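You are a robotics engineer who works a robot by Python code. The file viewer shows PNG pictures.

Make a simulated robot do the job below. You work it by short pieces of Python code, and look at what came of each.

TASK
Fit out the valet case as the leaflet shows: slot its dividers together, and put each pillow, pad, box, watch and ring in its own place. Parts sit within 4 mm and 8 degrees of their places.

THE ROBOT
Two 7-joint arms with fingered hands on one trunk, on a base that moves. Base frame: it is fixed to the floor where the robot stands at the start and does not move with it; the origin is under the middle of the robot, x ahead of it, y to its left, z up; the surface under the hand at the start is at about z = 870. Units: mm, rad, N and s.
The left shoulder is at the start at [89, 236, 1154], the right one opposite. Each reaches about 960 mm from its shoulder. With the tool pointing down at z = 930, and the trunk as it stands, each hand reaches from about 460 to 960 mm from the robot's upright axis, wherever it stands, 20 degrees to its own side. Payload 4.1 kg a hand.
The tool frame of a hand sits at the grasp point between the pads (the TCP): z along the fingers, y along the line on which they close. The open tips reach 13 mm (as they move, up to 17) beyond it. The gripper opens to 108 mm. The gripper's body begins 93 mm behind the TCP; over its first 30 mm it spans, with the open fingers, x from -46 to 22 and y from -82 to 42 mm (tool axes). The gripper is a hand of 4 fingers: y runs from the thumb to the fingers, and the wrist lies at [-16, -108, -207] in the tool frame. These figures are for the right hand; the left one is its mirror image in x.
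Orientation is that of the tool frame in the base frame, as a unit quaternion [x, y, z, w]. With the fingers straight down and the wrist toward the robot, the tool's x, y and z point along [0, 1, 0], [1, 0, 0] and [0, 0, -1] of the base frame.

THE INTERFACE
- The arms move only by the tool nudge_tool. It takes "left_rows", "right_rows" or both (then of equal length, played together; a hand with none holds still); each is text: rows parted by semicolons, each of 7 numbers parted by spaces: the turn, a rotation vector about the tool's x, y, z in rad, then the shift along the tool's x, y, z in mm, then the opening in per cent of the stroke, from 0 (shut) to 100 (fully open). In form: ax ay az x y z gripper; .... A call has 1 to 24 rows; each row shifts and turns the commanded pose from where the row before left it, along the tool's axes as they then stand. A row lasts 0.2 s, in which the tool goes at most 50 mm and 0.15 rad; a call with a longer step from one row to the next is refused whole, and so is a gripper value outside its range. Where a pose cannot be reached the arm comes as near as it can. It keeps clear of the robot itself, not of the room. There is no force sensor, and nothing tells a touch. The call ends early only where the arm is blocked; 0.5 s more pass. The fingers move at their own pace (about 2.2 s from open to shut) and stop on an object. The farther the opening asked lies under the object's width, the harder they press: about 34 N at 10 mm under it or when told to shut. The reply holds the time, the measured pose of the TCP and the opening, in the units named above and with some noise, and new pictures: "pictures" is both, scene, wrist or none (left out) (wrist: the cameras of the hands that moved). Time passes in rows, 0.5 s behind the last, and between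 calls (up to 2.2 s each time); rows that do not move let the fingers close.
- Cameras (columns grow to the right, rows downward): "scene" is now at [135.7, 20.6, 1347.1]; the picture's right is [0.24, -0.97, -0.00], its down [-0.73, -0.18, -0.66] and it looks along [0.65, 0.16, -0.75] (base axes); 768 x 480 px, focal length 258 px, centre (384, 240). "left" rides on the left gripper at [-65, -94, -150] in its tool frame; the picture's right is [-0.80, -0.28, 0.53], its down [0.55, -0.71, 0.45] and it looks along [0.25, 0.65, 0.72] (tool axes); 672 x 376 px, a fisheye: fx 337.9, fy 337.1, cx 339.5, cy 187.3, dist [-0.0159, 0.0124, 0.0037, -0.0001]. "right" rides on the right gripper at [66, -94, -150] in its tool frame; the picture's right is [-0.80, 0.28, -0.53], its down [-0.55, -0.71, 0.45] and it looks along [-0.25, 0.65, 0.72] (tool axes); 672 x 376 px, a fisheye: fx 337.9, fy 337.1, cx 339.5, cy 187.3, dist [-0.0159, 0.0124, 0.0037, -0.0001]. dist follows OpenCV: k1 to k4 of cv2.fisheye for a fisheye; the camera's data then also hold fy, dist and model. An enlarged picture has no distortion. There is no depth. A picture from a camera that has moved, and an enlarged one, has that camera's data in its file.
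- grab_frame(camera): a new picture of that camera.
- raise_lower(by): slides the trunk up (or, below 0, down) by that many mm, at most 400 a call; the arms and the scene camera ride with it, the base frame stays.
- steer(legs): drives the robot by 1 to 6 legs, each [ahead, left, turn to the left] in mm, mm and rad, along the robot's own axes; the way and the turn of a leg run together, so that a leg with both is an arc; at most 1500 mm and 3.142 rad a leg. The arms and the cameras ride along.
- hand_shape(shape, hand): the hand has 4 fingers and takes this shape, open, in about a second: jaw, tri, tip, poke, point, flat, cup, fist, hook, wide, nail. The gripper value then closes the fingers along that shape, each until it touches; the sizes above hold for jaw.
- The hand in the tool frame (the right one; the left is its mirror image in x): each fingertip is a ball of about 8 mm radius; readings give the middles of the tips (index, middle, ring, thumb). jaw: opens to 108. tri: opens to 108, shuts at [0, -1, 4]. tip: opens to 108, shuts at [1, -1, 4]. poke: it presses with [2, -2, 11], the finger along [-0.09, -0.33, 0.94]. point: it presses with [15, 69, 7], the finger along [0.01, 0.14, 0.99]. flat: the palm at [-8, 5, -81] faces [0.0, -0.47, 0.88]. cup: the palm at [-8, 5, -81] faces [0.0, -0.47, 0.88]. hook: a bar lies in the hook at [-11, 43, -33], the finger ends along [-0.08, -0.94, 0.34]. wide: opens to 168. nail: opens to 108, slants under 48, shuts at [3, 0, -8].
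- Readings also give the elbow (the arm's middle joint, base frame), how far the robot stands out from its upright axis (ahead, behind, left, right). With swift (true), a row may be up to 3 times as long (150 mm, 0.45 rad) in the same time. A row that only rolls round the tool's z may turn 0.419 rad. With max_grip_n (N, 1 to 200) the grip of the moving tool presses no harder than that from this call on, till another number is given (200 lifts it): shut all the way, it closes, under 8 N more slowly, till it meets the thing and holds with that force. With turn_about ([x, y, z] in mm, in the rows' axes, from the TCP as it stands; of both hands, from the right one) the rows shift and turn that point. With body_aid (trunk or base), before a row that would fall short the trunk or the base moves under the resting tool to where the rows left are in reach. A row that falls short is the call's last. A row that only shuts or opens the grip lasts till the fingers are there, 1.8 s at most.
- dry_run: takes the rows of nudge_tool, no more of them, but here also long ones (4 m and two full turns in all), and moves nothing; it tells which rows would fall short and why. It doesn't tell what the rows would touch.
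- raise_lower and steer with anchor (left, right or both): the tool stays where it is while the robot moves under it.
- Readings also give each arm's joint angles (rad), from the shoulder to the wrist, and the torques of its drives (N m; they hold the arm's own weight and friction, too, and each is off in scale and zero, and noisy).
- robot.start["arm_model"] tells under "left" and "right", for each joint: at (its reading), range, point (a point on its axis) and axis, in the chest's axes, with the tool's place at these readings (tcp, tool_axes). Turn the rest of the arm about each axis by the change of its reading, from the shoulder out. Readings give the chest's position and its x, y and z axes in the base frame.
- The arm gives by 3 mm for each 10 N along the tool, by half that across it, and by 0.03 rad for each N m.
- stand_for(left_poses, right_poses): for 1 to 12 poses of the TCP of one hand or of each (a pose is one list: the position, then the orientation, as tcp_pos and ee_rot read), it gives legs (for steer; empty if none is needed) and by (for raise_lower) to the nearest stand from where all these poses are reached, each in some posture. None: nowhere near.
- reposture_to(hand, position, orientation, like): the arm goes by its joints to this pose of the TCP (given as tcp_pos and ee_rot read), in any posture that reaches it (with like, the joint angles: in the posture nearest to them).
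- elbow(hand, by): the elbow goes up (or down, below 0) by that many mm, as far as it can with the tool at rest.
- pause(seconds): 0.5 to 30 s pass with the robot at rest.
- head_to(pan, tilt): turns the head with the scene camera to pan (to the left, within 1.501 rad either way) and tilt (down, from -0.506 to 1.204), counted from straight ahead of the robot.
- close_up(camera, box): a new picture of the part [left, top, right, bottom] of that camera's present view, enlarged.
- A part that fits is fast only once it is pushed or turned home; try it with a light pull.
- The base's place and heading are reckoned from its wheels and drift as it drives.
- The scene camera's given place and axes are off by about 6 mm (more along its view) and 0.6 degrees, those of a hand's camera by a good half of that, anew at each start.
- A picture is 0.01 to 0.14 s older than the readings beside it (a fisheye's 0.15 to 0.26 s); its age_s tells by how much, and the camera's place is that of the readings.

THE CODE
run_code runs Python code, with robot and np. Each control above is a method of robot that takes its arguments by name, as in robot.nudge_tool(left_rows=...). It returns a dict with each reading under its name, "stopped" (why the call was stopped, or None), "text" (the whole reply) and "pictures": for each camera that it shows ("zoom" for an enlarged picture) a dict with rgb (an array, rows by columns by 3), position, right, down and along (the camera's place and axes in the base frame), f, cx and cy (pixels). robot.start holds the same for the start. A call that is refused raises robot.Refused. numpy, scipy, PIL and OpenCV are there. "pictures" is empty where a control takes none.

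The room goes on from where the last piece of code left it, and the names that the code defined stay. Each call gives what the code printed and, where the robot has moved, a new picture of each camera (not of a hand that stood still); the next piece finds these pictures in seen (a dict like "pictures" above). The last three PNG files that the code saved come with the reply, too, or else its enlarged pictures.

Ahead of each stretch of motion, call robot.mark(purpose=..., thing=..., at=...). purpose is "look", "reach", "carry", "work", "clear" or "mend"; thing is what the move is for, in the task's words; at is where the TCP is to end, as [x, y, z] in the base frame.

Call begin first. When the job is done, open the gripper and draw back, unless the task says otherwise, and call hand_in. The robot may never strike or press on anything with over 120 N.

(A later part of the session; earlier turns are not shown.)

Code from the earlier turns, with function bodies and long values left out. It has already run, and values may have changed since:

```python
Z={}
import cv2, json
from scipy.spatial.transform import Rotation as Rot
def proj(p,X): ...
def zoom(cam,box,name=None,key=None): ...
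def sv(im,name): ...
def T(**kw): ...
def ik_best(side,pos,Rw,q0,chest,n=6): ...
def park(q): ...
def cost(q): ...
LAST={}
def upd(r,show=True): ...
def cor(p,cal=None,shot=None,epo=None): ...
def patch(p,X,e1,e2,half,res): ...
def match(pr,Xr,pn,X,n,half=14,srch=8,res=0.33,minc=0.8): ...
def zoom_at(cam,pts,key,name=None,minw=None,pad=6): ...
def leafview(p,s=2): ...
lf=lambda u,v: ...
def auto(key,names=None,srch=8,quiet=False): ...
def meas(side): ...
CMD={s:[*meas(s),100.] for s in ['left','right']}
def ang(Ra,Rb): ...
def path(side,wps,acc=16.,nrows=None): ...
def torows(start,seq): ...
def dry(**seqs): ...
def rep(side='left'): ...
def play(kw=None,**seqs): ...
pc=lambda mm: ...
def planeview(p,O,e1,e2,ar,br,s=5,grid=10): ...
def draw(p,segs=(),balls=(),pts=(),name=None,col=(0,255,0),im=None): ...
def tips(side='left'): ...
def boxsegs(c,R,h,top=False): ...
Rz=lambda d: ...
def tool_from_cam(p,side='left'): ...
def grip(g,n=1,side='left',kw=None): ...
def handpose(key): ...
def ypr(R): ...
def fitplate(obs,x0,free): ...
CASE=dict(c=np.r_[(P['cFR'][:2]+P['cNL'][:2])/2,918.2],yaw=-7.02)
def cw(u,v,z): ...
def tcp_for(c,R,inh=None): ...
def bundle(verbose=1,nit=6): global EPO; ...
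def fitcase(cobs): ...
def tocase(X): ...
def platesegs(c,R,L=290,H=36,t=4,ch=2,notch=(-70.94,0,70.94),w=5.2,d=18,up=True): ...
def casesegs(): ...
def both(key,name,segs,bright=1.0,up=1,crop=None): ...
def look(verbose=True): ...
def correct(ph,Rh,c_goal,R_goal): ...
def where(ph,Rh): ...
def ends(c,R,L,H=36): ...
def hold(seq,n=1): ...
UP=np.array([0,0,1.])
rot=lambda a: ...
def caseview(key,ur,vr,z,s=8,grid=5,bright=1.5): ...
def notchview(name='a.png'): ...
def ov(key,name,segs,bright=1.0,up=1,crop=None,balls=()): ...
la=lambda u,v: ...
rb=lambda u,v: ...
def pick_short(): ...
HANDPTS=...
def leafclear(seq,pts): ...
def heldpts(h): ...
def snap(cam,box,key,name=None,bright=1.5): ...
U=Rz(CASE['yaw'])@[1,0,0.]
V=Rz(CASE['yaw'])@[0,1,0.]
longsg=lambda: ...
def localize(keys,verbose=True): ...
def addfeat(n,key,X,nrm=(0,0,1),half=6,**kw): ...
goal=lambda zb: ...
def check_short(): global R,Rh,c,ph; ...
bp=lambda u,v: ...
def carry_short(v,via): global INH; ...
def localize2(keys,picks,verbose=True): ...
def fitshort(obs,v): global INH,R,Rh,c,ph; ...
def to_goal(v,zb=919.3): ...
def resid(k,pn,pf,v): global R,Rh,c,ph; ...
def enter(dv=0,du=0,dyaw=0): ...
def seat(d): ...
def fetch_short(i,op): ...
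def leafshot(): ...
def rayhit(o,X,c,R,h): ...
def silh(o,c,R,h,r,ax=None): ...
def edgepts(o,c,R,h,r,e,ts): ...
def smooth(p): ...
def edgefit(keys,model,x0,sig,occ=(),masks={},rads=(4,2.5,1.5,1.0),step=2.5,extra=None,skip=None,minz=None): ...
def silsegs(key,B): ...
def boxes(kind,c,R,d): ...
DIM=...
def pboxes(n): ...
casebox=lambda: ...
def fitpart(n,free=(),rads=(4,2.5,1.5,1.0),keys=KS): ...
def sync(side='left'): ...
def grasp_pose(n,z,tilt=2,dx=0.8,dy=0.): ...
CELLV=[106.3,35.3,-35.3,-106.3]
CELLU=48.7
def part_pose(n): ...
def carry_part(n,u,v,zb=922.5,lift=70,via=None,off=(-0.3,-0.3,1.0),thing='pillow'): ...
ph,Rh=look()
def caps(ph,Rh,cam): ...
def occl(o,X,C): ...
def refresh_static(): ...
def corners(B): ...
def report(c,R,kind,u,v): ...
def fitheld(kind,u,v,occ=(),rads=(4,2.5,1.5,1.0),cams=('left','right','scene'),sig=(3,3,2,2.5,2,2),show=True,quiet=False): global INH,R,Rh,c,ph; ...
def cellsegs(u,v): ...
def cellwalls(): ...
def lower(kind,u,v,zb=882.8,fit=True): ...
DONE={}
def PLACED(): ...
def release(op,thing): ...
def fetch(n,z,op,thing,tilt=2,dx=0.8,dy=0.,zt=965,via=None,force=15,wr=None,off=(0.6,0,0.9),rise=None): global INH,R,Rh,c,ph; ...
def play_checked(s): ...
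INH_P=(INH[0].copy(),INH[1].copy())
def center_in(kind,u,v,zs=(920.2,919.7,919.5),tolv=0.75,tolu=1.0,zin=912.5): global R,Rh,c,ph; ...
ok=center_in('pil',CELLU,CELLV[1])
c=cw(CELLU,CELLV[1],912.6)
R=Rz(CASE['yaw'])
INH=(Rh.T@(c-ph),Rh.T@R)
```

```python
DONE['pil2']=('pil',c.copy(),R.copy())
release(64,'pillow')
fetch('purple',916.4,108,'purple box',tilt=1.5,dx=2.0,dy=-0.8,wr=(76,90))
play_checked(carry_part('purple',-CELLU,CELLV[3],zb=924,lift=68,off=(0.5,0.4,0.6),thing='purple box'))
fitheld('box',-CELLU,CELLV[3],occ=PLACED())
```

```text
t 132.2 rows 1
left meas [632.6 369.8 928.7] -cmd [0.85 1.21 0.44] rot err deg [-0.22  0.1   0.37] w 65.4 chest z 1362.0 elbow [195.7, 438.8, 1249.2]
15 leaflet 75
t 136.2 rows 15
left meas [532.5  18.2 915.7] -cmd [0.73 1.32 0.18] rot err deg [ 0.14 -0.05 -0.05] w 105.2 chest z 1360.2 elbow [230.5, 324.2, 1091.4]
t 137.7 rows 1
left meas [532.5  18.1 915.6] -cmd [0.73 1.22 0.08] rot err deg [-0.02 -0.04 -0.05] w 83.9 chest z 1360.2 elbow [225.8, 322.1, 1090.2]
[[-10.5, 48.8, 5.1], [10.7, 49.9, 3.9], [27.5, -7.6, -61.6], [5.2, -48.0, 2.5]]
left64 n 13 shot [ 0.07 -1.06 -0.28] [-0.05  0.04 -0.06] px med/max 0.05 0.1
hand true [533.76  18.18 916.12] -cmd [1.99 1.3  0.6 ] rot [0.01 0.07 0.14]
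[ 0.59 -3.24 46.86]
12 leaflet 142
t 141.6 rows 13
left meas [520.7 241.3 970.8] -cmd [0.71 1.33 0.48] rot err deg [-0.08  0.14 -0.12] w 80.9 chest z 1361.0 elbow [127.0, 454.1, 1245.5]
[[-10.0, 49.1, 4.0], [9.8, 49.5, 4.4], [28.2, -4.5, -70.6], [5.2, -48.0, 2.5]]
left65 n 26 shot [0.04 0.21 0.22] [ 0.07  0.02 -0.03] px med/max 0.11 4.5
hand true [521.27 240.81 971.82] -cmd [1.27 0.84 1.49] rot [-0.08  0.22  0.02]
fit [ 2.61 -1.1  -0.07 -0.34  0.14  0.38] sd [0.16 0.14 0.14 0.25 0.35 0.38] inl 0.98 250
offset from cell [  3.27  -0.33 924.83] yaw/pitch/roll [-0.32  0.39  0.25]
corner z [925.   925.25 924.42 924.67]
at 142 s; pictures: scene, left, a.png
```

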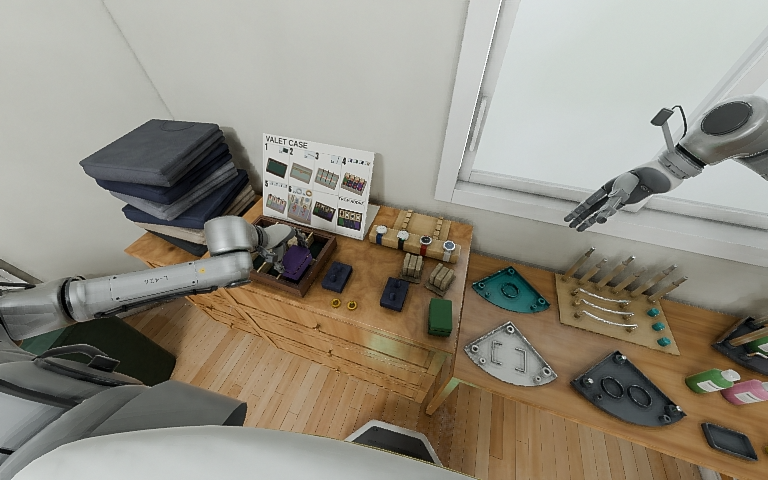

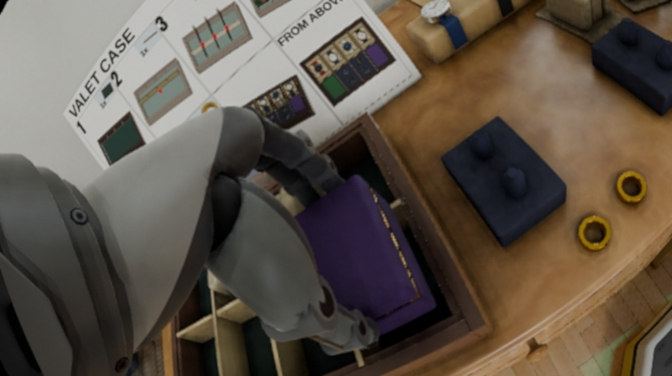

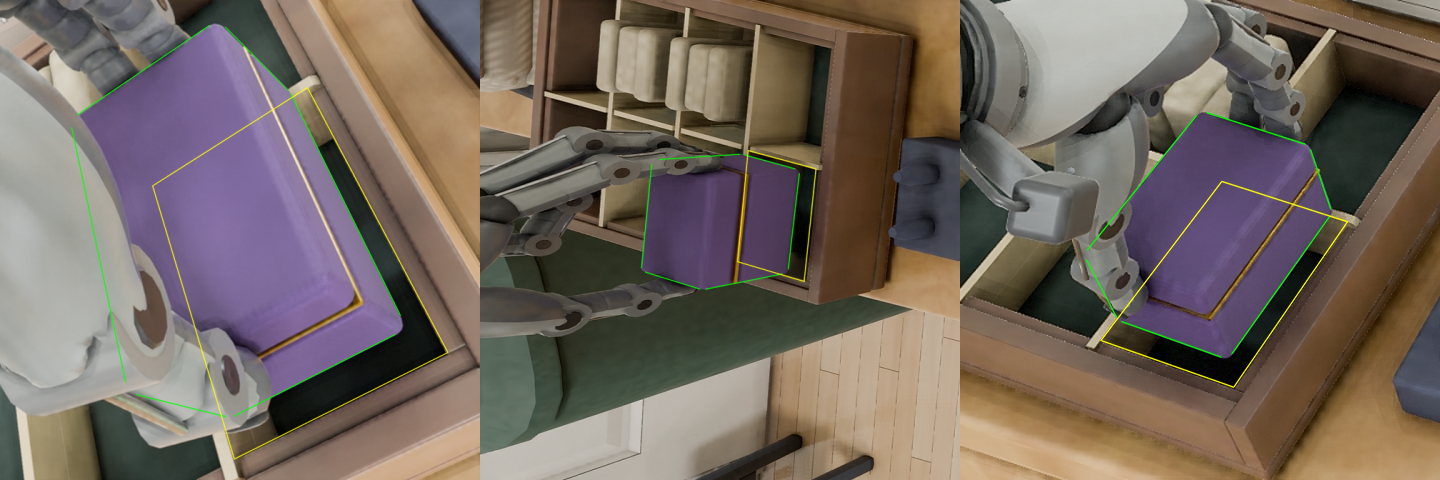

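```python
def set_box(u,v,zb=883.6):
    pc_,Rc_=correct(ph,Rh,cw(u,v,919),Rz(CASE['yaw']))
    play(left=hold(path('left',[dict(p=pc_,R=Rc_,v=5,r=2),dict(p=pc_-UP*(919-zb-8),v=11,r=0),dict(p=pc_-UP*(919-zb),v=5)],acc=6)))
    fitheld('box',u,v,occ=cellwalls()+PLACED(),quiet=True,sig=(1,1,1.5,1,1,1),rads=(2,1.5,1))
set_box(-CELLU,CELLV[3])
```

```text
t 143.7 rows 8
left meas [519.7 241.1 933.1] -cmd [3.21 0.17 4.02] rot err deg [-0.03  0.42 -0.2 ] w 81.5 chest z 1361.5 elbow [120.7, 441.7, 1217.2]
fit [ 0.2   0.15 -0.78 -0.13  0.37 -0.09] sd [0.26 0.33 0.19 0.49 0.49 0.55] inl 0.96 101
offset from cell [  0.2   -0.34 886.5 ] yaw/pitch/roll [-0.11  0.66 -0.04]
corner z [887.01 886.97 886.02 885.98]
at 144 s; pictures: scene, left, a.png
```

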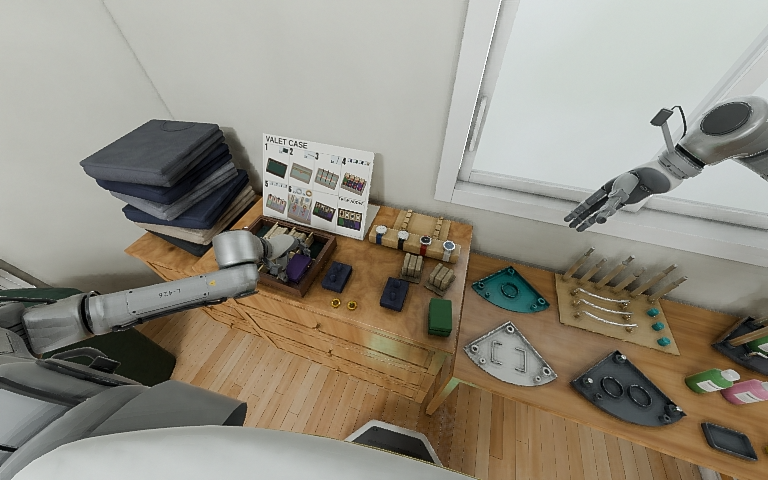

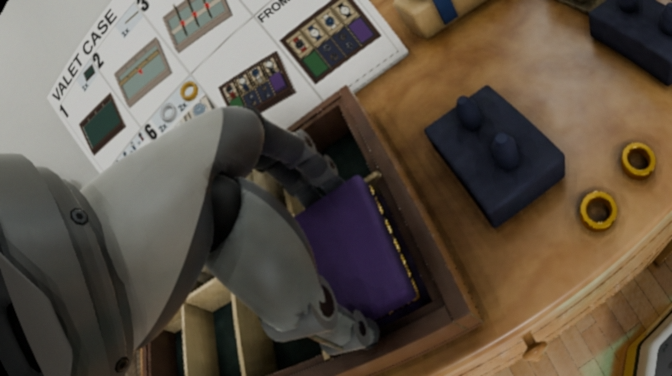

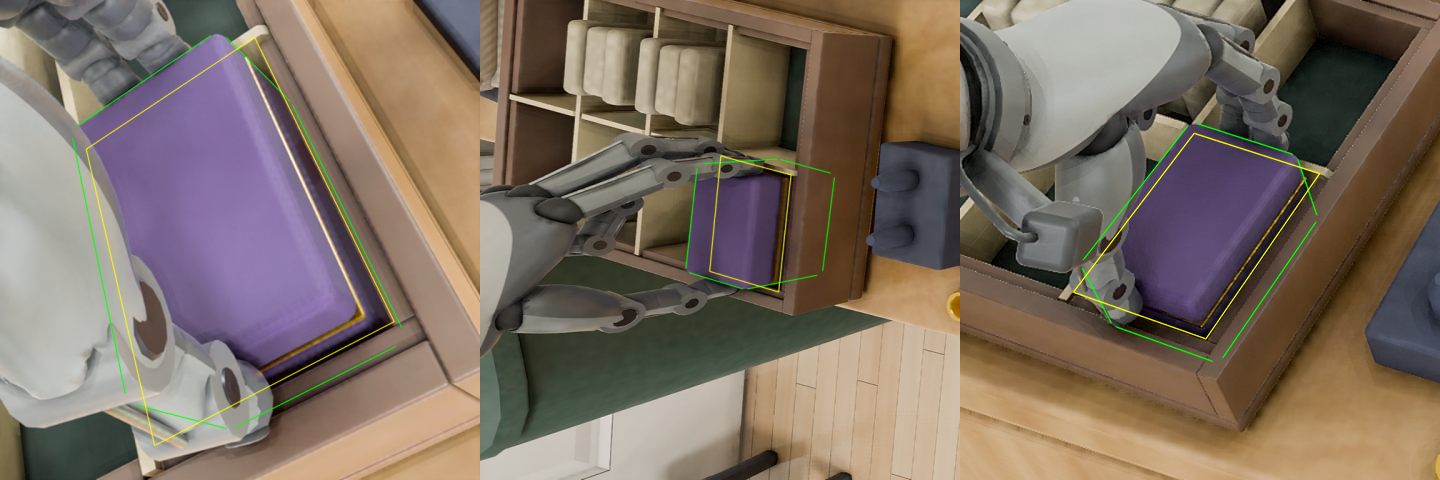

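```python
p0,R0,g0=CMD['left']
robot.mark(purpose='clear',thing='purple box',at=(p0+UP*35).tolist())
play(left=[(p0+UP*3.3,R0,0),(p0+UP*3.3,R0,pc(97))])
DONE['purple']=('box',cw(-CELLU,CELLV[3],883),Rz(CASE['yaw'])); INH_B=(INH[0].copy(),INH[1].copy())
fetch('green',917.4,108,'green box',tilt=1.5,dx=2.0,dy=-0.5,wr=(76,90),zt=968,off=(1.2,0.5,0.7))
print(LAST['left_joint angles'])
```

```text
t 145.4 rows 2
left meas [517.3 241.4 932.8] -cmd [0.81 0.47 0.42] rot err deg [-0.06 -0.06  0.13] w 97.4 chest z 1361.4 elbow [117.1, 442.8, 1217.1]
17 leaflet 170
t 149.8 rows 17
left meas [ 476.8 -202.3  918.9] -cmd [0.28 1.39 2.19] rot err deg [-0.07  0.2  -0.09] w 105.5 chest z 1359.9 elbow [276.4, 119.2, 1028.4]
t 151.1 rows 1
left meas [ 476.5 -202.   919. ] -cmd [-0.02  1.69  2.29] rot err deg [-0.07  0.2  -0.09] w 88.7 chest z 1359.9 elbow [276.4, 119.2, 1028.4]
[[-9.1, 55.6, 6.5], [9.3, 53.1, 3.7], [26.2, -7.8, -61.2], [4.3, -46.3, 2.9]]
left69 n 13 shot [1.04 0.7  0.26] [ 0.05  0.01 -0.07] px med/max 0.07 0.2
hand true [ 478.14 -203.76  918.36] -cmd [ 1.62 -0.07  1.65] rot [-0.07  0.35  0.05]
[ 2.64 -1.85 49.13]
[0.49, 0.187, -1.253, 1.913, -0.161, -1.778, 1.436]
at 151 s; pictures: scene, left, 518_zoom.png, 519_zoom.png
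```

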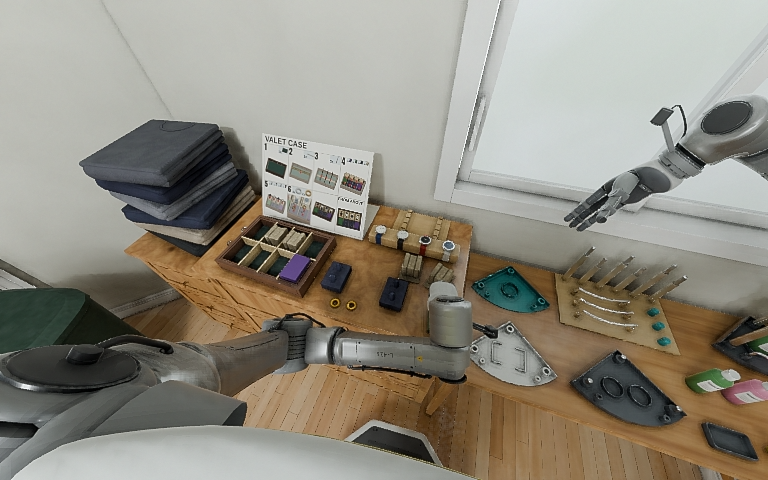

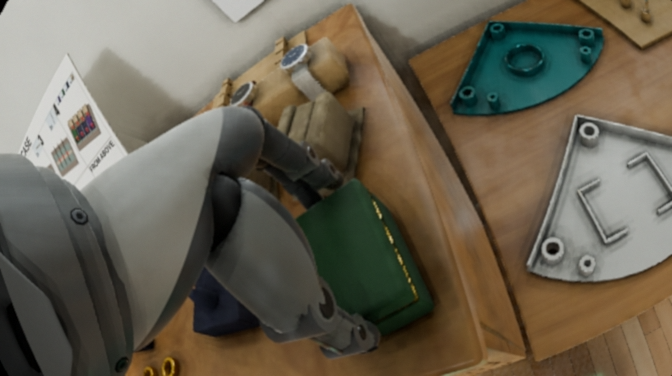

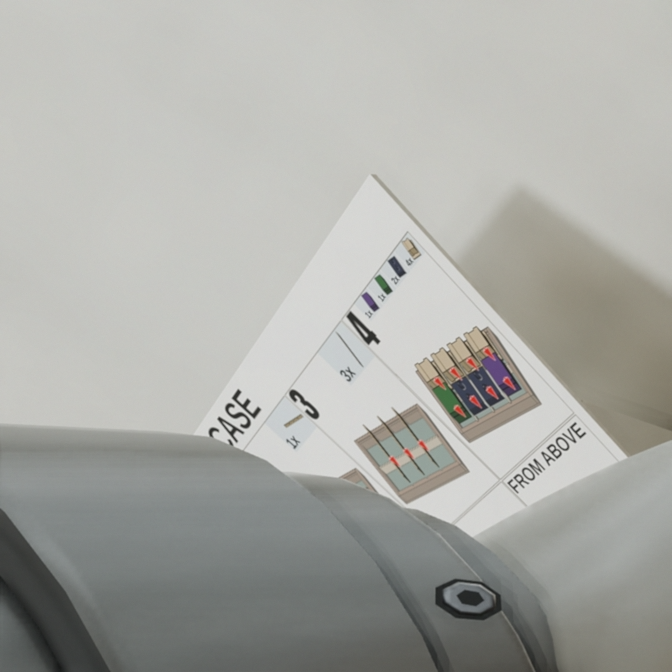

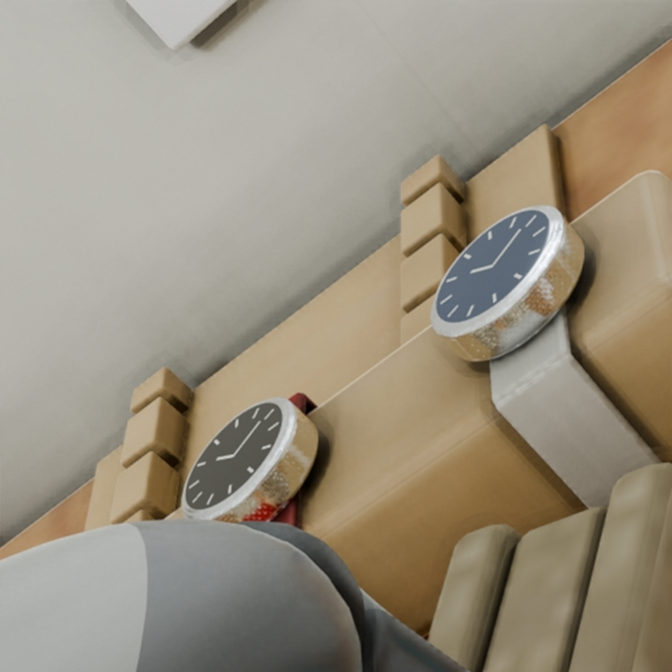

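```python
r=upd(robot.pause(seconds=0.6)); print(r['left_fingertips'],r['left_grip_width'])
ph,Rh=look(); c,R=part_pose('green'); B=boxes('box',c,R,DIM['box'])
bl=[(ph+Rh@np.array(LAST['left_fingertips'][i]),8) for i in (0,1,3)]
zoom('left',[270,140,470,376],None,'e1'); zoom('right',[120,220,250,340],None,'e2')
ov('e1','a.png',silsegs('e1',B),1.3,balls=bl); ov('e2','b.png',silsegs('e2',B),1.3,balls=bl);
```

```text
t 151.7 stopped None L [476.6, -202.1, 917.7] [0.675, 0.737, 0.008, 0.008] w 87.0
[[-9.2, 53.9, 5.9], [9.3, 53.1, 3.7], [26.7, -7.5, -67.0], [4.8, -45.0, 2.6]] 87.0
left70 n 13 shot [0.71 0.98 0.07] [ 0.05  0.02 -0.05] px med/max 0.06 0.2
hand true [ 477.81 -203.12  918.59] -cmd [1.29 0.57 1.87] rot [-0.06  0.4   0.08]
at 152 s; pictures: scene, a.png, b.png
```

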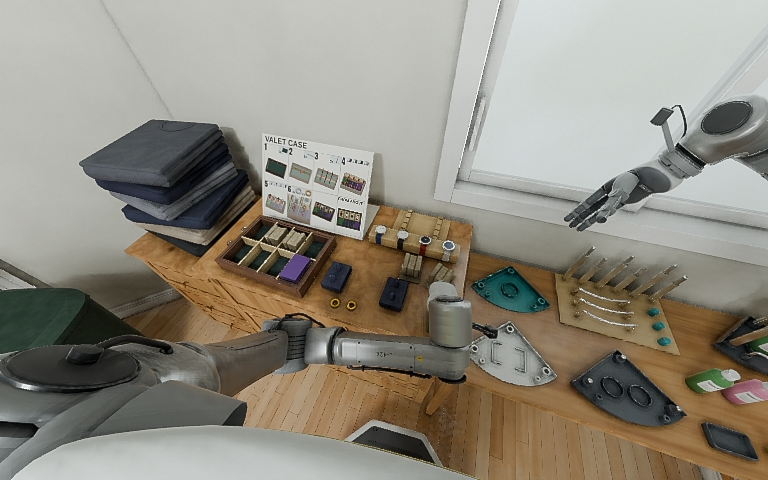

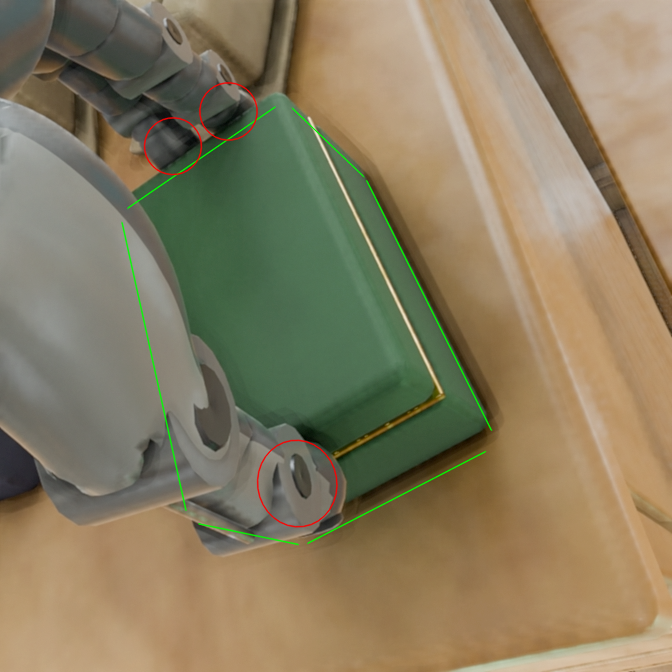

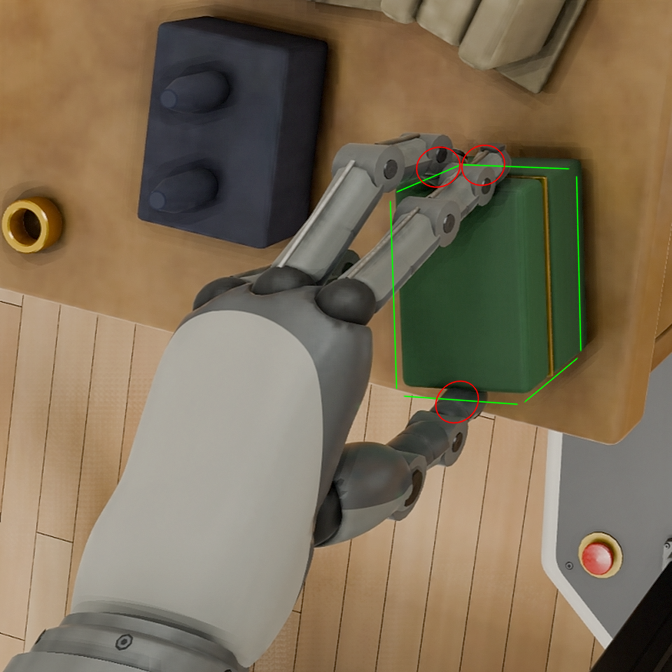

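```python
INH=(INH[0]+[0,5,0],INH[1]); robot.mark(purpose='carry',thing='green box',at=[545,452,934])
p0,R0,g0=CMD['left']
r=play(left=hold(path('left',[dict(p=p0+UP*10,v=5)]))); print(r['left_fingertips'])
fitheld('box',-CELLU,CELLV[0],occ=sum([pboxes(n) for n in('pad2','pil4')],[]),cams=('left','right'))
```

```text
t 153.0 rows 4
left meas [ 476.9 -202.1  926.8] -cmd [0.38 1.59 0.09] rot err deg [-0.07  0.2  -0.09] w 86.7 chest z 1359.9 elbow [275.3, 113.0, 1032.6]
[[-9.2, 53.9, 5.9], [9.3, 53.1, 3.7], [26.5, -3.8, -70.5], [4.8, -45.0, 2.6]]
left71 n 12 shot [ 0.97 -0.75  0.58] [ 0.03 -0.11 -0.1 ] px med/max 0.08 0.3
hand true [ 477.47 -203.12  927.94] -cmd [0.94 0.57 1.22] rot [-0.14  0.3  -0.03]
fit [ 0.22 -1.36 -1.49  0.33  0.09 -0.31] sd [0.27 0.18 0.28 0.3  0.72 0.54] inl 0.94 148
offset from cell [  16.7  -656.6   877.38] yaw/pitch/roll [12.2   0.07 -0.37]
corner z [877.62 877.25 877.51 877.14]
at 153 s; pictures: scene, left, a.png
```

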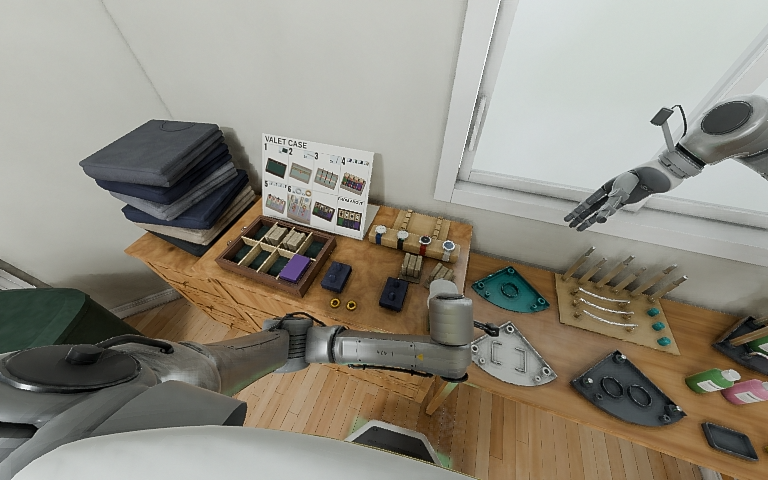

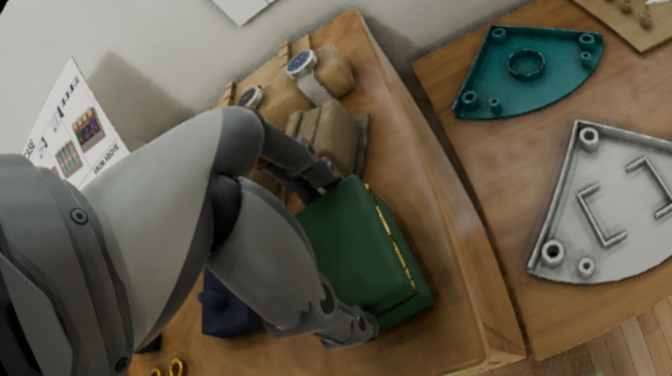

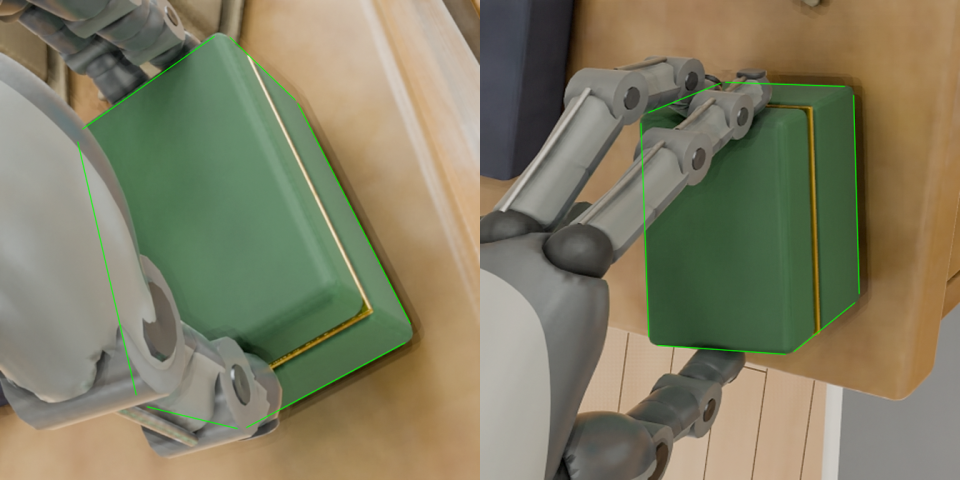

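```python
def slipref(box=(340,160,460,340)): return cv2.cvtColor(zoom('left',box)['rgb'],cv2.COLOR_RGB2GRAY).astype(np.float32)
def slip(a,b,X,key):
    pass
za=zoom('left',[330,160,460,345],None,'za')
r=upd(robot.pause(seconds=2)); print(r['left_fingertips'],r['left_grip_width'])
zb=zoom('left',[330,160,460,345],None,'zb')
def shift(za,zb,c_,h=45,s=25):
    g=lambda p:cv2.cvtColor(p['rgb'],cv2.COLOR_RGB2GRAY).astype(np.float32); x,y=[int(v) for v in c_]
    m=cv2.matchTemplate(g(zb)[y-h-s:y+h+s,x-h-s:x+h+s],g(za)[y-h:y+h,x-h:x+h],cv2.TM_CCOEFF_NORMED); j,i=np.unravel_index(m.argmax(),m.shape); return i-s,j-s,round(float(m.max()),2)
for X in [c+R@[-41,-28,36],c+R@[41,-27,49]]:
    uv=proj(cor(za),X); print(uv,shift(za,zb,np.clip(uv,72,600)))
sv(np.hstack([za['rgb'],zb['rgb']])[::2,::2],'a.png')
```

```text
t 155.0 stopped None L [476.9, -202.0, 926.7] [0.676, 0.737, 0.008, 0.008] w 84.6
[[-10.2, 54.0, 6.3], [9.3, 53.1, 3.7], [26.5, -3.8, -70.5], [4.8, -45.0, 2.6]] 84.6
[383.93 439.4 ] (np.int64(0), np.int64(2), 0.97)
[178.35  54.67] (np.int64(1), np.int64(1), 0.94)
at 155 s; pictures: scene, a.png
```

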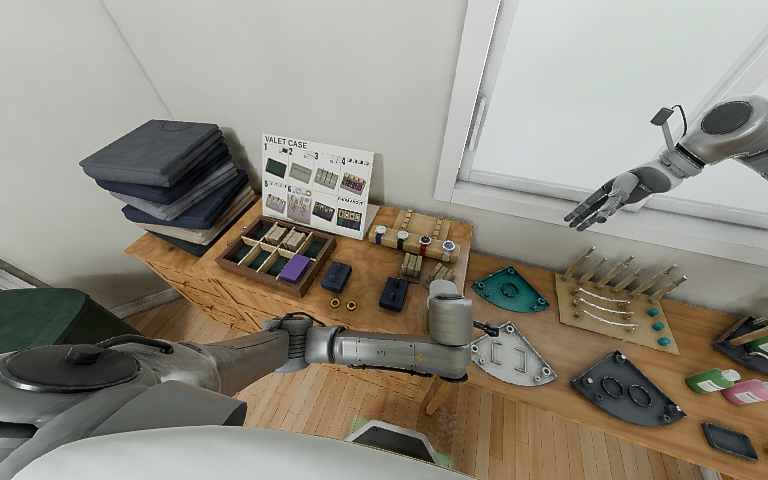

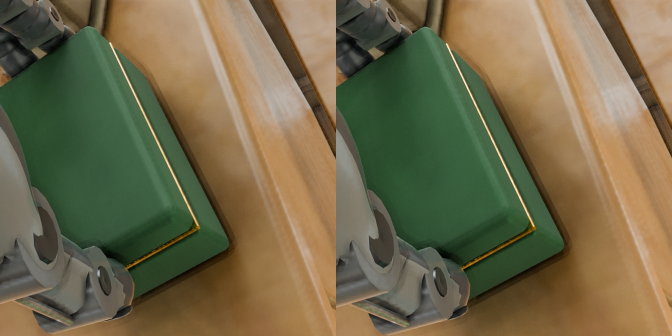

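```python
play_checked(carry_part('green',-CELLU,CELLV[0],zb=924,lift=62,via=(560,120),off=(1.0,0.8,1.0),thing='green box'))
fitheld('box',-CELLU,CELLV[0],occ=PLACED(),cams=('left','scene','right'))
```

```text
22 leaflet 156
t 160.9 rows 23
left meas [540.7 451.3 973.8] -cmd [2.07 0.79 0.26] rot err deg [ 0.08  0.22 -0.09] w 85.3 chest z 1359.6 elbow [108.6, 470.3, 1309.6]
[[-10.2, 54.0, 6.3], [9.2, 50.7, 3.9], [26.5, -3.8, -70.5], [4.8, -45.0, 2.6]]
left73 n 23 shot [-0.18 -0.85  0.15] [-0.05  0.01 -0.04] px med/max 0.11 4.1
hand true [540.58 451.59 974.14] -cmd [1.96 1.08 0.6 ] rot [-0.01  0.32 -0.04]
fit [-0.6   1.28  0.53 -0.08 -0.09  1.82] sd [0.17 0.14 0.17 0.26 0.34 0.45] inl 0.97 218
offset from cell [ -0.11   1.54 924.1 ] yaw/pitch/roll [-0.11  0.46  1.76]
corner z [923.56 925.33 922.88 924.65]
at 161 s; pictures: scene, left, a.png
```

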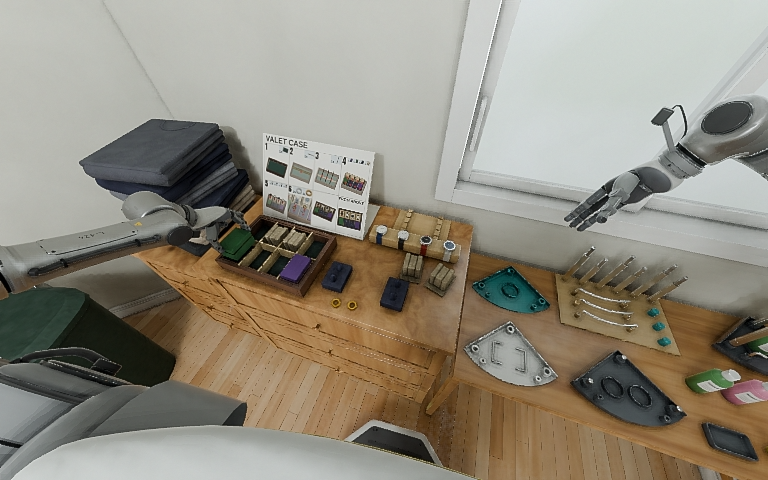

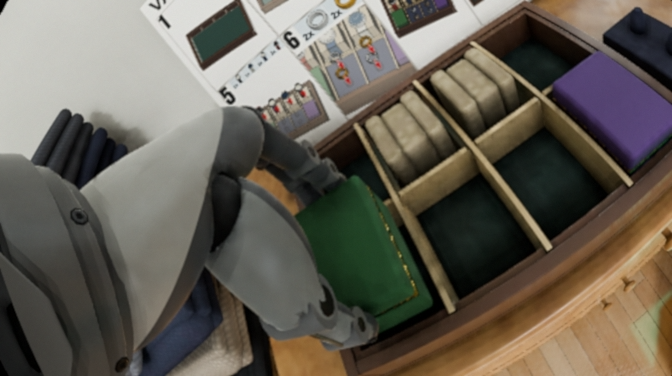

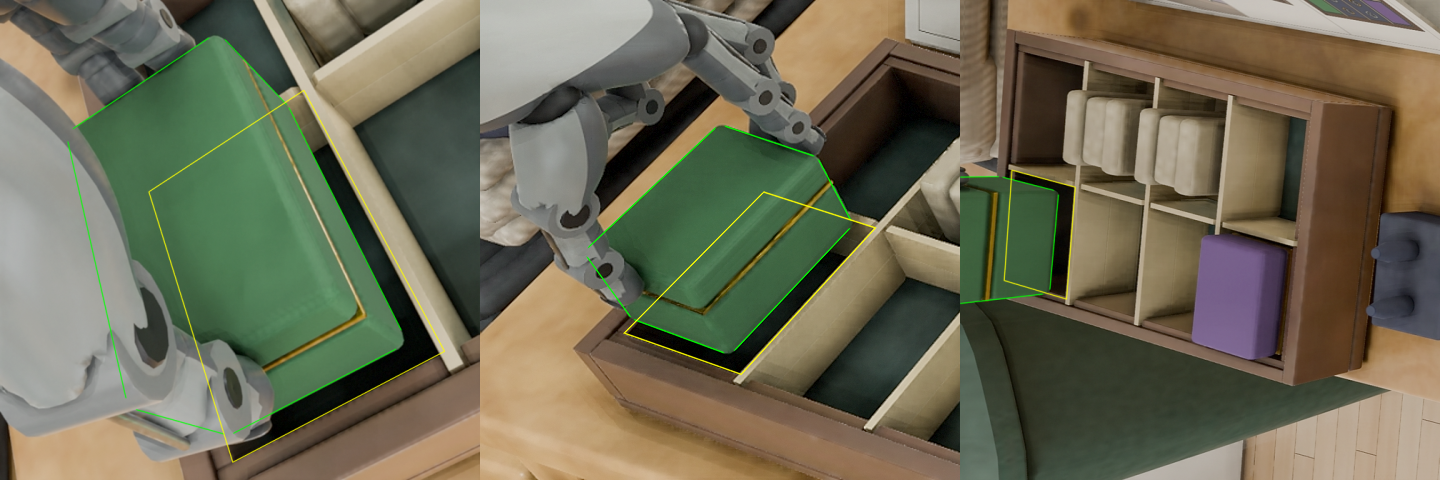

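```python
def fitplaced(n,keys,sig=(3,3,1.5,3,0.8,0.8),rads=(3,2,1.2),masked=True):
    kind,c0,R0=DONE[n]; pose=lambda x:(c0+x[:3],Rot.from_euler('ZYX',x[3:],degrees=True).as_matrix()@R0)
    occ=cellwalls()+sum([boxes(k,c_,R_,DIM[k]) for m,(k,c_,R_) in DONE.items() if m!=n],[])
    masks={k:(lambda X,o=cor(Z[k])['position'],C=caps(ph,Rh,Z[k]['cam']):occl(o,X,C)) for k in keys} if masked else {}
    x,sd,inl,N=edgefit(keys,lambda x:boxes(kind,*pose(x),DIM[kind]),np.zeros(6),sig,occ,masks,rads=rads,step=2.5,skip=lambda k,bi,e:bi==3)
    c_,R_=pose(x); DONE[n]=(kind,c_,R_); print(n,'case coords',tocase(c_),'ypr',ypr(Rz(CASE['yaw']).T@R_),'sd',sd,'inl %.2f'%inl,N)
B=boxes(*DONE['purple'],DIM['box'])
for cam in('left','right','scene'): zoom_at(cam,corners(B),'q'+cam,minw=(100,70),pad=8)
fitplaced('purple',['qleft','qright','qscene'])
set_box(-CELLU,CELLV[0],zb=883.5)
```

```text
purple case coords [ -49.37 -105.67  882.94] ypr [-0.73  0.01  0.09] sd [0.16 0.22 0.1  0.26 0.26 0.45] inl 0.94 198
t 163.0 rows 8
left meas [539.  452.2 933.6] -cmd [0.65 1.66 0.64] rot err deg [ 0.16  0.15 -0.15] w 86.7 chest z 1359.6 elbow [111.7, 460.9, 1281.0]
fit [-0.03  0.54  0.04  0.05  0.14  0.38] sd [0.26 0.34 0.19 0.43 0.42 0.56] inl 0.90 109
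offset from cell [ -0.64   0.6  884.28] yaw/pitch/roll [-0.06  0.13  0.32]
corner z [884.22 884.54 884.02 884.34]
at 163 s; pictures: scene, left, a.png
```

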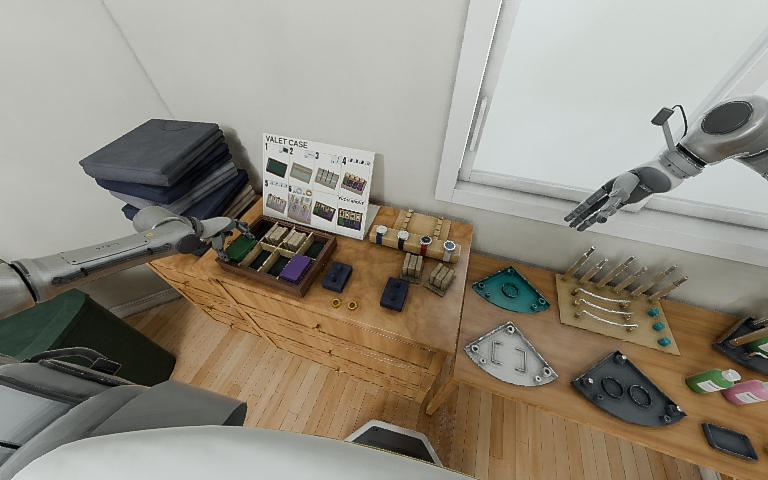

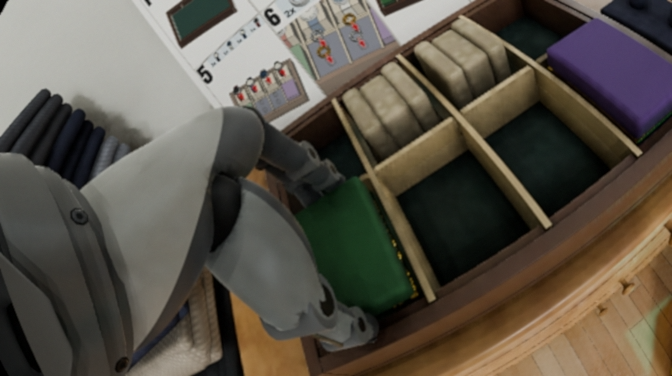

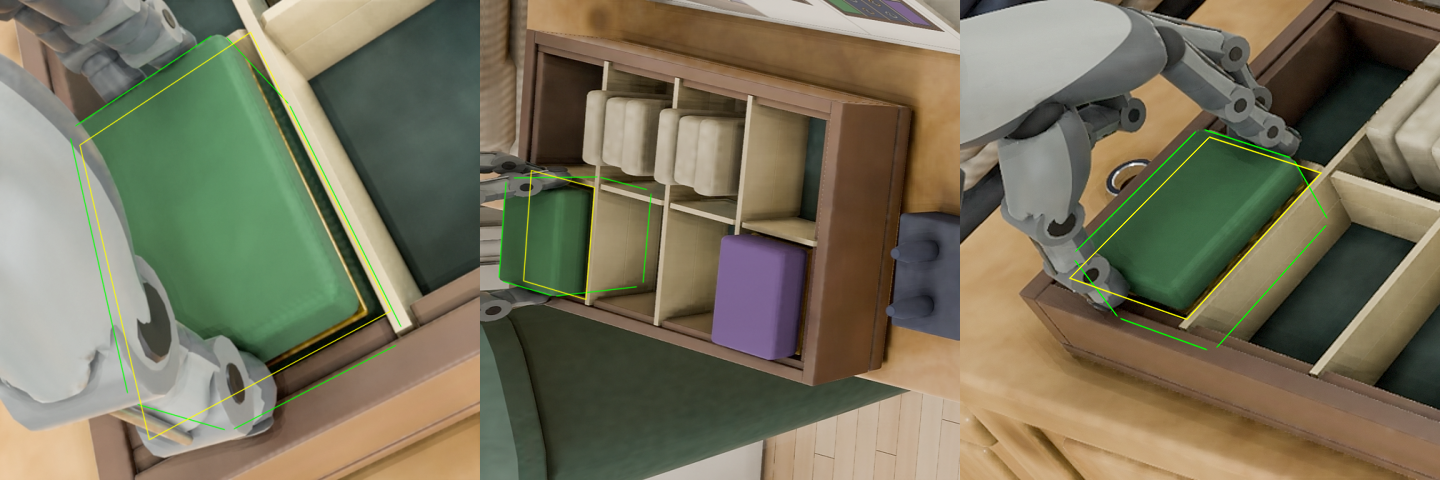

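```python
DONE['green']=('box',cw(-CELLU,CELLV[0],883),Rz(CASE['yaw']))
release(100,'green box')
fetch('pil3',914.8,74,'pillow',wr=(45,58),zt=968,off=(1.0,0.2,1.0))
INH=(np.r_[INH[0][0],INH_P[0][1],INH[0][2]],INH[1])
play_checked(carry_part('pil3',CELLU,CELLV[0],zb=922,lift=76,off=(1.0,0.8,0.6)))
fitheld('pil',CELLU,CELLV[0],occ=PLACED())
```

```text
t 164.5 rows 1
left meas [539.  452.2 933.9] -cmd [0.65 1.66 0.94] rot err deg [ 0.16  0.15 -0.15] w 103.5 chest z 1359.6 elbow [113.2, 463.4, 1279.1]
19 leaflet 96
t 169.5 rows 19
left meas [ 627.9 -100.6  914.6] -cmd [ 0.22 -0.7   0.8 ] rot err deg [ 0.2   0.21 -0.19] w 76.2 chest z 1359.4 elbow [306.6, 186.7, 1063.0]
t 171.0 rows 1
left meas [ 627.6 -100.1  914.4] -cmd [-0.08 -0.2   0.6 ] rot err deg [ 0.2   0.21 -0.19] w 51.0 chest z 1359.3 elbow [304.9, 188.6, 1063.0]
[[-8.9, 31.1, 3.3], [9.1, 33.4, 4.0], [27.1, -7.2, -61.1], [3.0, -34.4, 3.4]]
left77 n 2 shot [ 0.27 -0.57 -0.21] [-0.04 -0.04  0.06] px med/max 0.03 0.0
hand true [628.79 -99.23 915.55] -cmd [1.11 0.67 1.75] rot [ 0.05  0.34 -0.11]
[ 0.3  -1.44 46.33]
21 leaflet 89
t 176.6 rows 22
left meas [641.1 441.1 967.6] -cmd [ 0.43  1.81 -0.17] rot err deg [-0.01  0.12 -0.03] w 48.7 chest z 1359.7 elbow [188.0, 435.3, 1227.3]
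[[-8.9, 31.1, 3.3], [9.3, 31.4, 3.8], [26.7, -4.8, -70.6], [3.1, -34.3, 2.7]]
left78 n 30 shot [-0.54 -0.38  0.73] [-0.09 -0.11 -0.07] px med/max 0.15 6.7
hand true [642.51 440.17 967.98] -cmd [1.84 0.88 0.21] rot [-0.15  0.17 -0.06]
fit [-0.26  1.03  0.02  1.21 -0.21  1.33] sd [0.1  0.11 0.17 0.16 0.25 0.24] inl 0.90 311
offset from cell [  0.32   1.04 921.62] yaw/pitch/roll [1.15 0.11 1.17]
corner z [921.05 922.37 920.88 922.2 ]
at 177 s; pictures: scene, left, a.png
```

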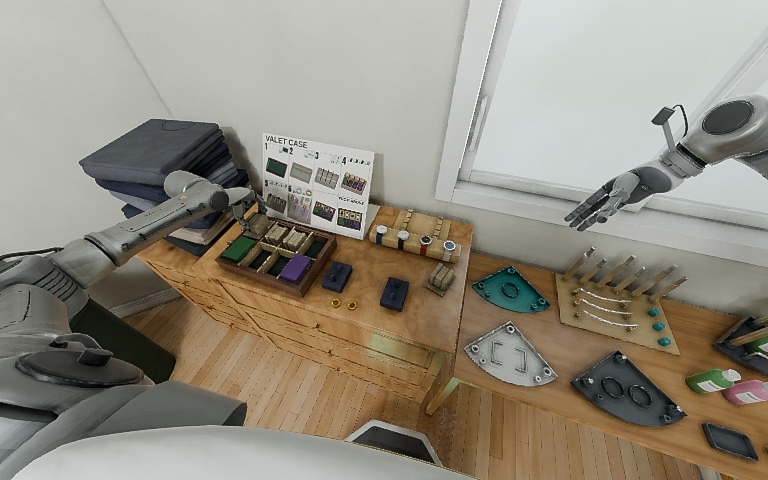

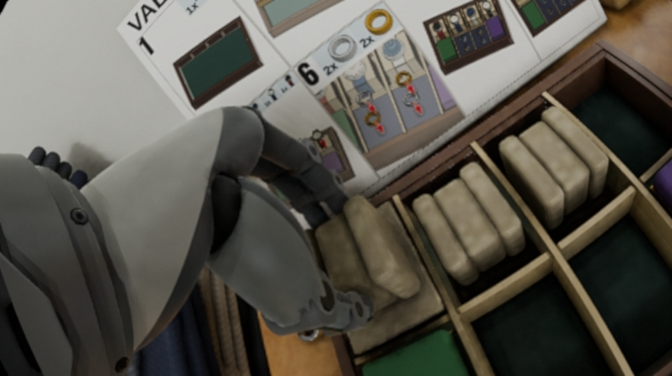

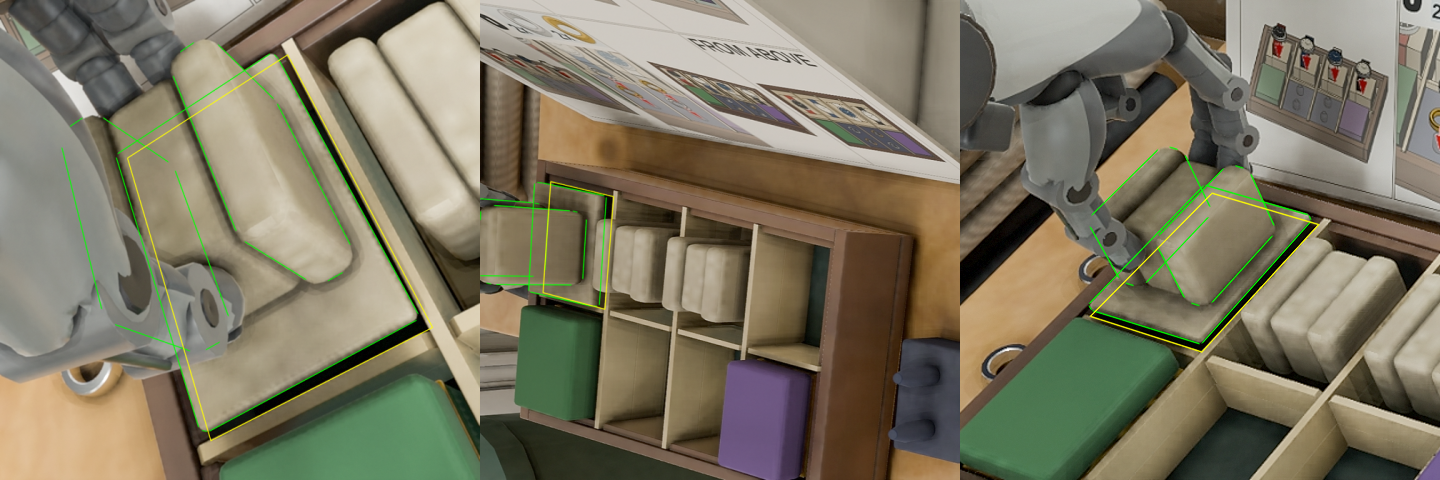

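```python
def center_in(kind,u,v,marks,zs=(920.2,919.7,919.5),tolv=0.75,tolu=1.0,zin=912.5):
    global ph,Rh,c,R
    for i,z in enumerate(zs):
        o=tocase(c)-[u,v,0]; yw=ypr(Rz(CASE['yaw']).T@R)
        if abs(o[1])+abs(np.radians(yw[0]))*45<tolv and abs(o[0])<tolu and max(abs(yw[1:]))<1.2: break
        pc_,Rc_=correct(ph,Rh,cw(u,v,z),Rz(CASE['yaw']))
        if i>0: pc_[:2]=CMD['left'][0][:2]+0.75*(pc_-CMD['left'][0])[:2]
        play(left=hold(path('left',[dict(p=pc_,R=Rc_,v=3)]))); ph,Rh=look(False); c,R=where(ph,Rh); report(c,R,kind,u,v)
    za=zoom('left',[290,160,480,376],None,'za'); uvs=[np.clip(proj(cor(za),c+R@np.array(m,float)),62,608) for m in marks]
    o=tocase(c)-[u,v,0]; p0,R0,g=CMD['left']; b=p0-U*o[0]*0.5-V*o[1]*0.5; dz=o[2]-zin
    play(left=hold([(b-UP*dz*f,R0,g) for f in(0.1,0.35,0.65,1.0)]))
    ph,Rh=look(False); c,R=where(ph,Rh); report(c,R,kind,u,v); zb=zoom('left',[290,160,480,376],None,'zb')
    sh=[shift(za,zb,uv,h=35) for uv in uvs]; print('slip px',[(int(a),int(b),m) for a,b,m in sh])
    sv(np.hstack([(255*(z_['rgb']/255.)**0.7).astype(np.uint8) for z_ in(za,zb)]),'b.png')
    return max(np.hypot(a,b) for a,b,m in sh)<5 and tocase(c)[2]<zin+1.8
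PILM=[(-28,-20,48),(-27,-22,10),(24,-12,50)]
ok=center_in('pil',CELLU,CELLV[0],PILM,tolv=1.0); print(ok)
if ok: lower('pil',CELLU,CELLV[0])
```

```text
t 178.1 rows 5
left meas [641.4 440.2 966.1] -cmd [ 1.17  0.98 -0.27] rot err deg [-0.05 -0.08 -0.02] w 47.9 chest z 1359.7 elbow [187.0, 435.8, 1234.2]
offset from cell [ -0.09   0.06 921.22] yaw/pitch/roll [ 0.21 -0.13  0.15]
corner z [921.03 921.2  921.23 921.4 ]
t 179.6 rows 5
left meas [640.5 442.  960.8] -cmd [0.23 2.81 3.15] rot err deg [ 0.02 -0.16  0.14] w 47.9 chest z 1360.2 elbow [192.9, 436.3, 1224.7]
offset from cell [  0.43   1.46 915.33] yaw/pitch/roll [ 0.34 -0.27  0.19]
corner z [915.01 915.22 915.44 915.65]
slip px [(-6, -1, 0.97), (4, -6, 0.99), (-5, -2, 0.95)]
False
at 180 s; pictures: scene, left, b.png
```

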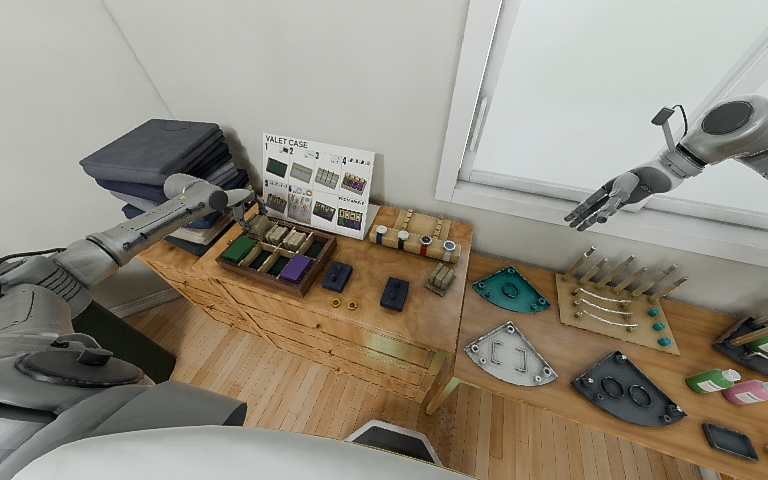

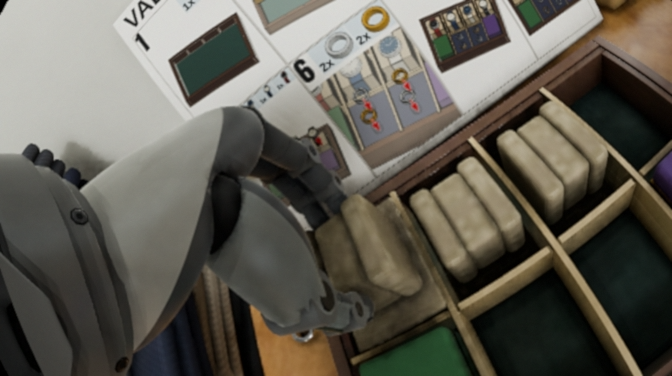

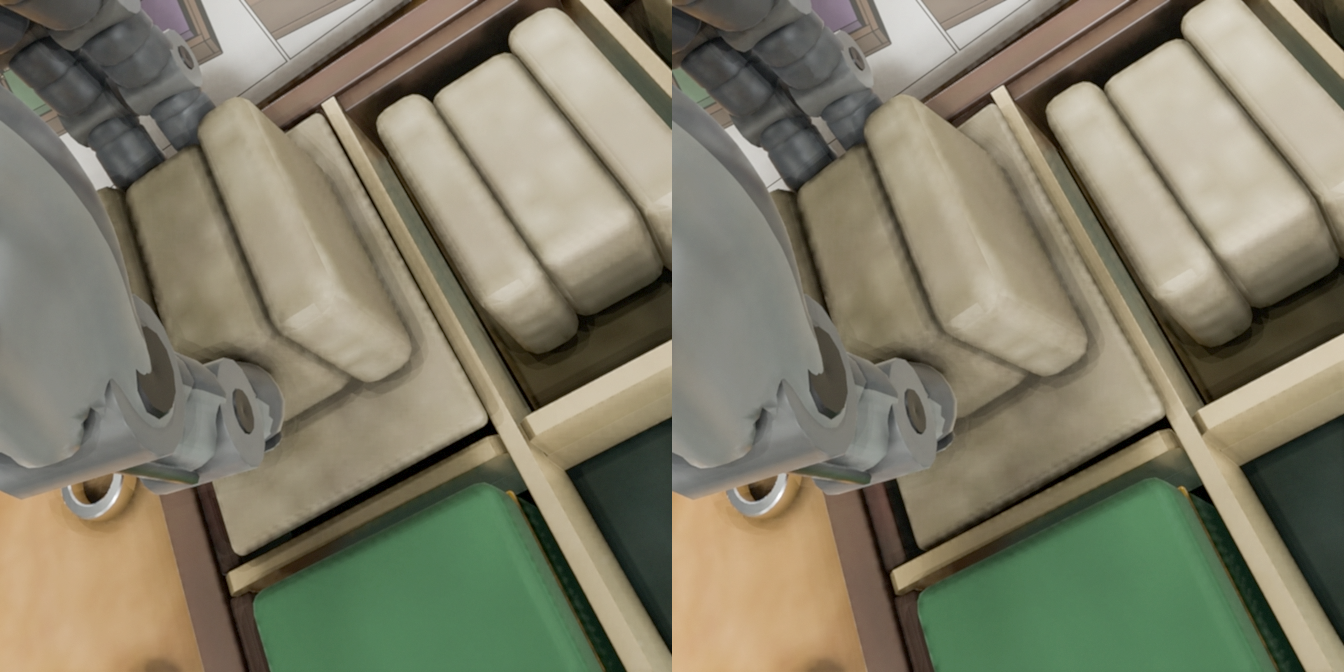

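```python
a=caseview('za',(-12,108),(55,155),919,s=6,grid=5,bright=1.3); b=caseview('za',(-12,108),(55,155),926.0,s=6,grid=5,bright=1.3)
sv(np.hstack([a,b]),'a.png')
fitheld('pil',CELLU,CELLV[0],occ=cellwalls()+PLACED(),quiet=True,sig=(1.5,2,2,1,2,4),show=False)
```

```text
fit [-0.49 -3.11  0.35 -0.19  0.75 -4.77] sd [0.13 0.14 0.15 0.23 0.22 0.23] inl 0.92 219
offset from cell [  0.39  -1.67 915.61] yaw/pitch/roll [ 0.19 -0.09 -4.65]
corner z [918.17 912.91 918.3  913.05]
at 180 s; pictures: a.png
```

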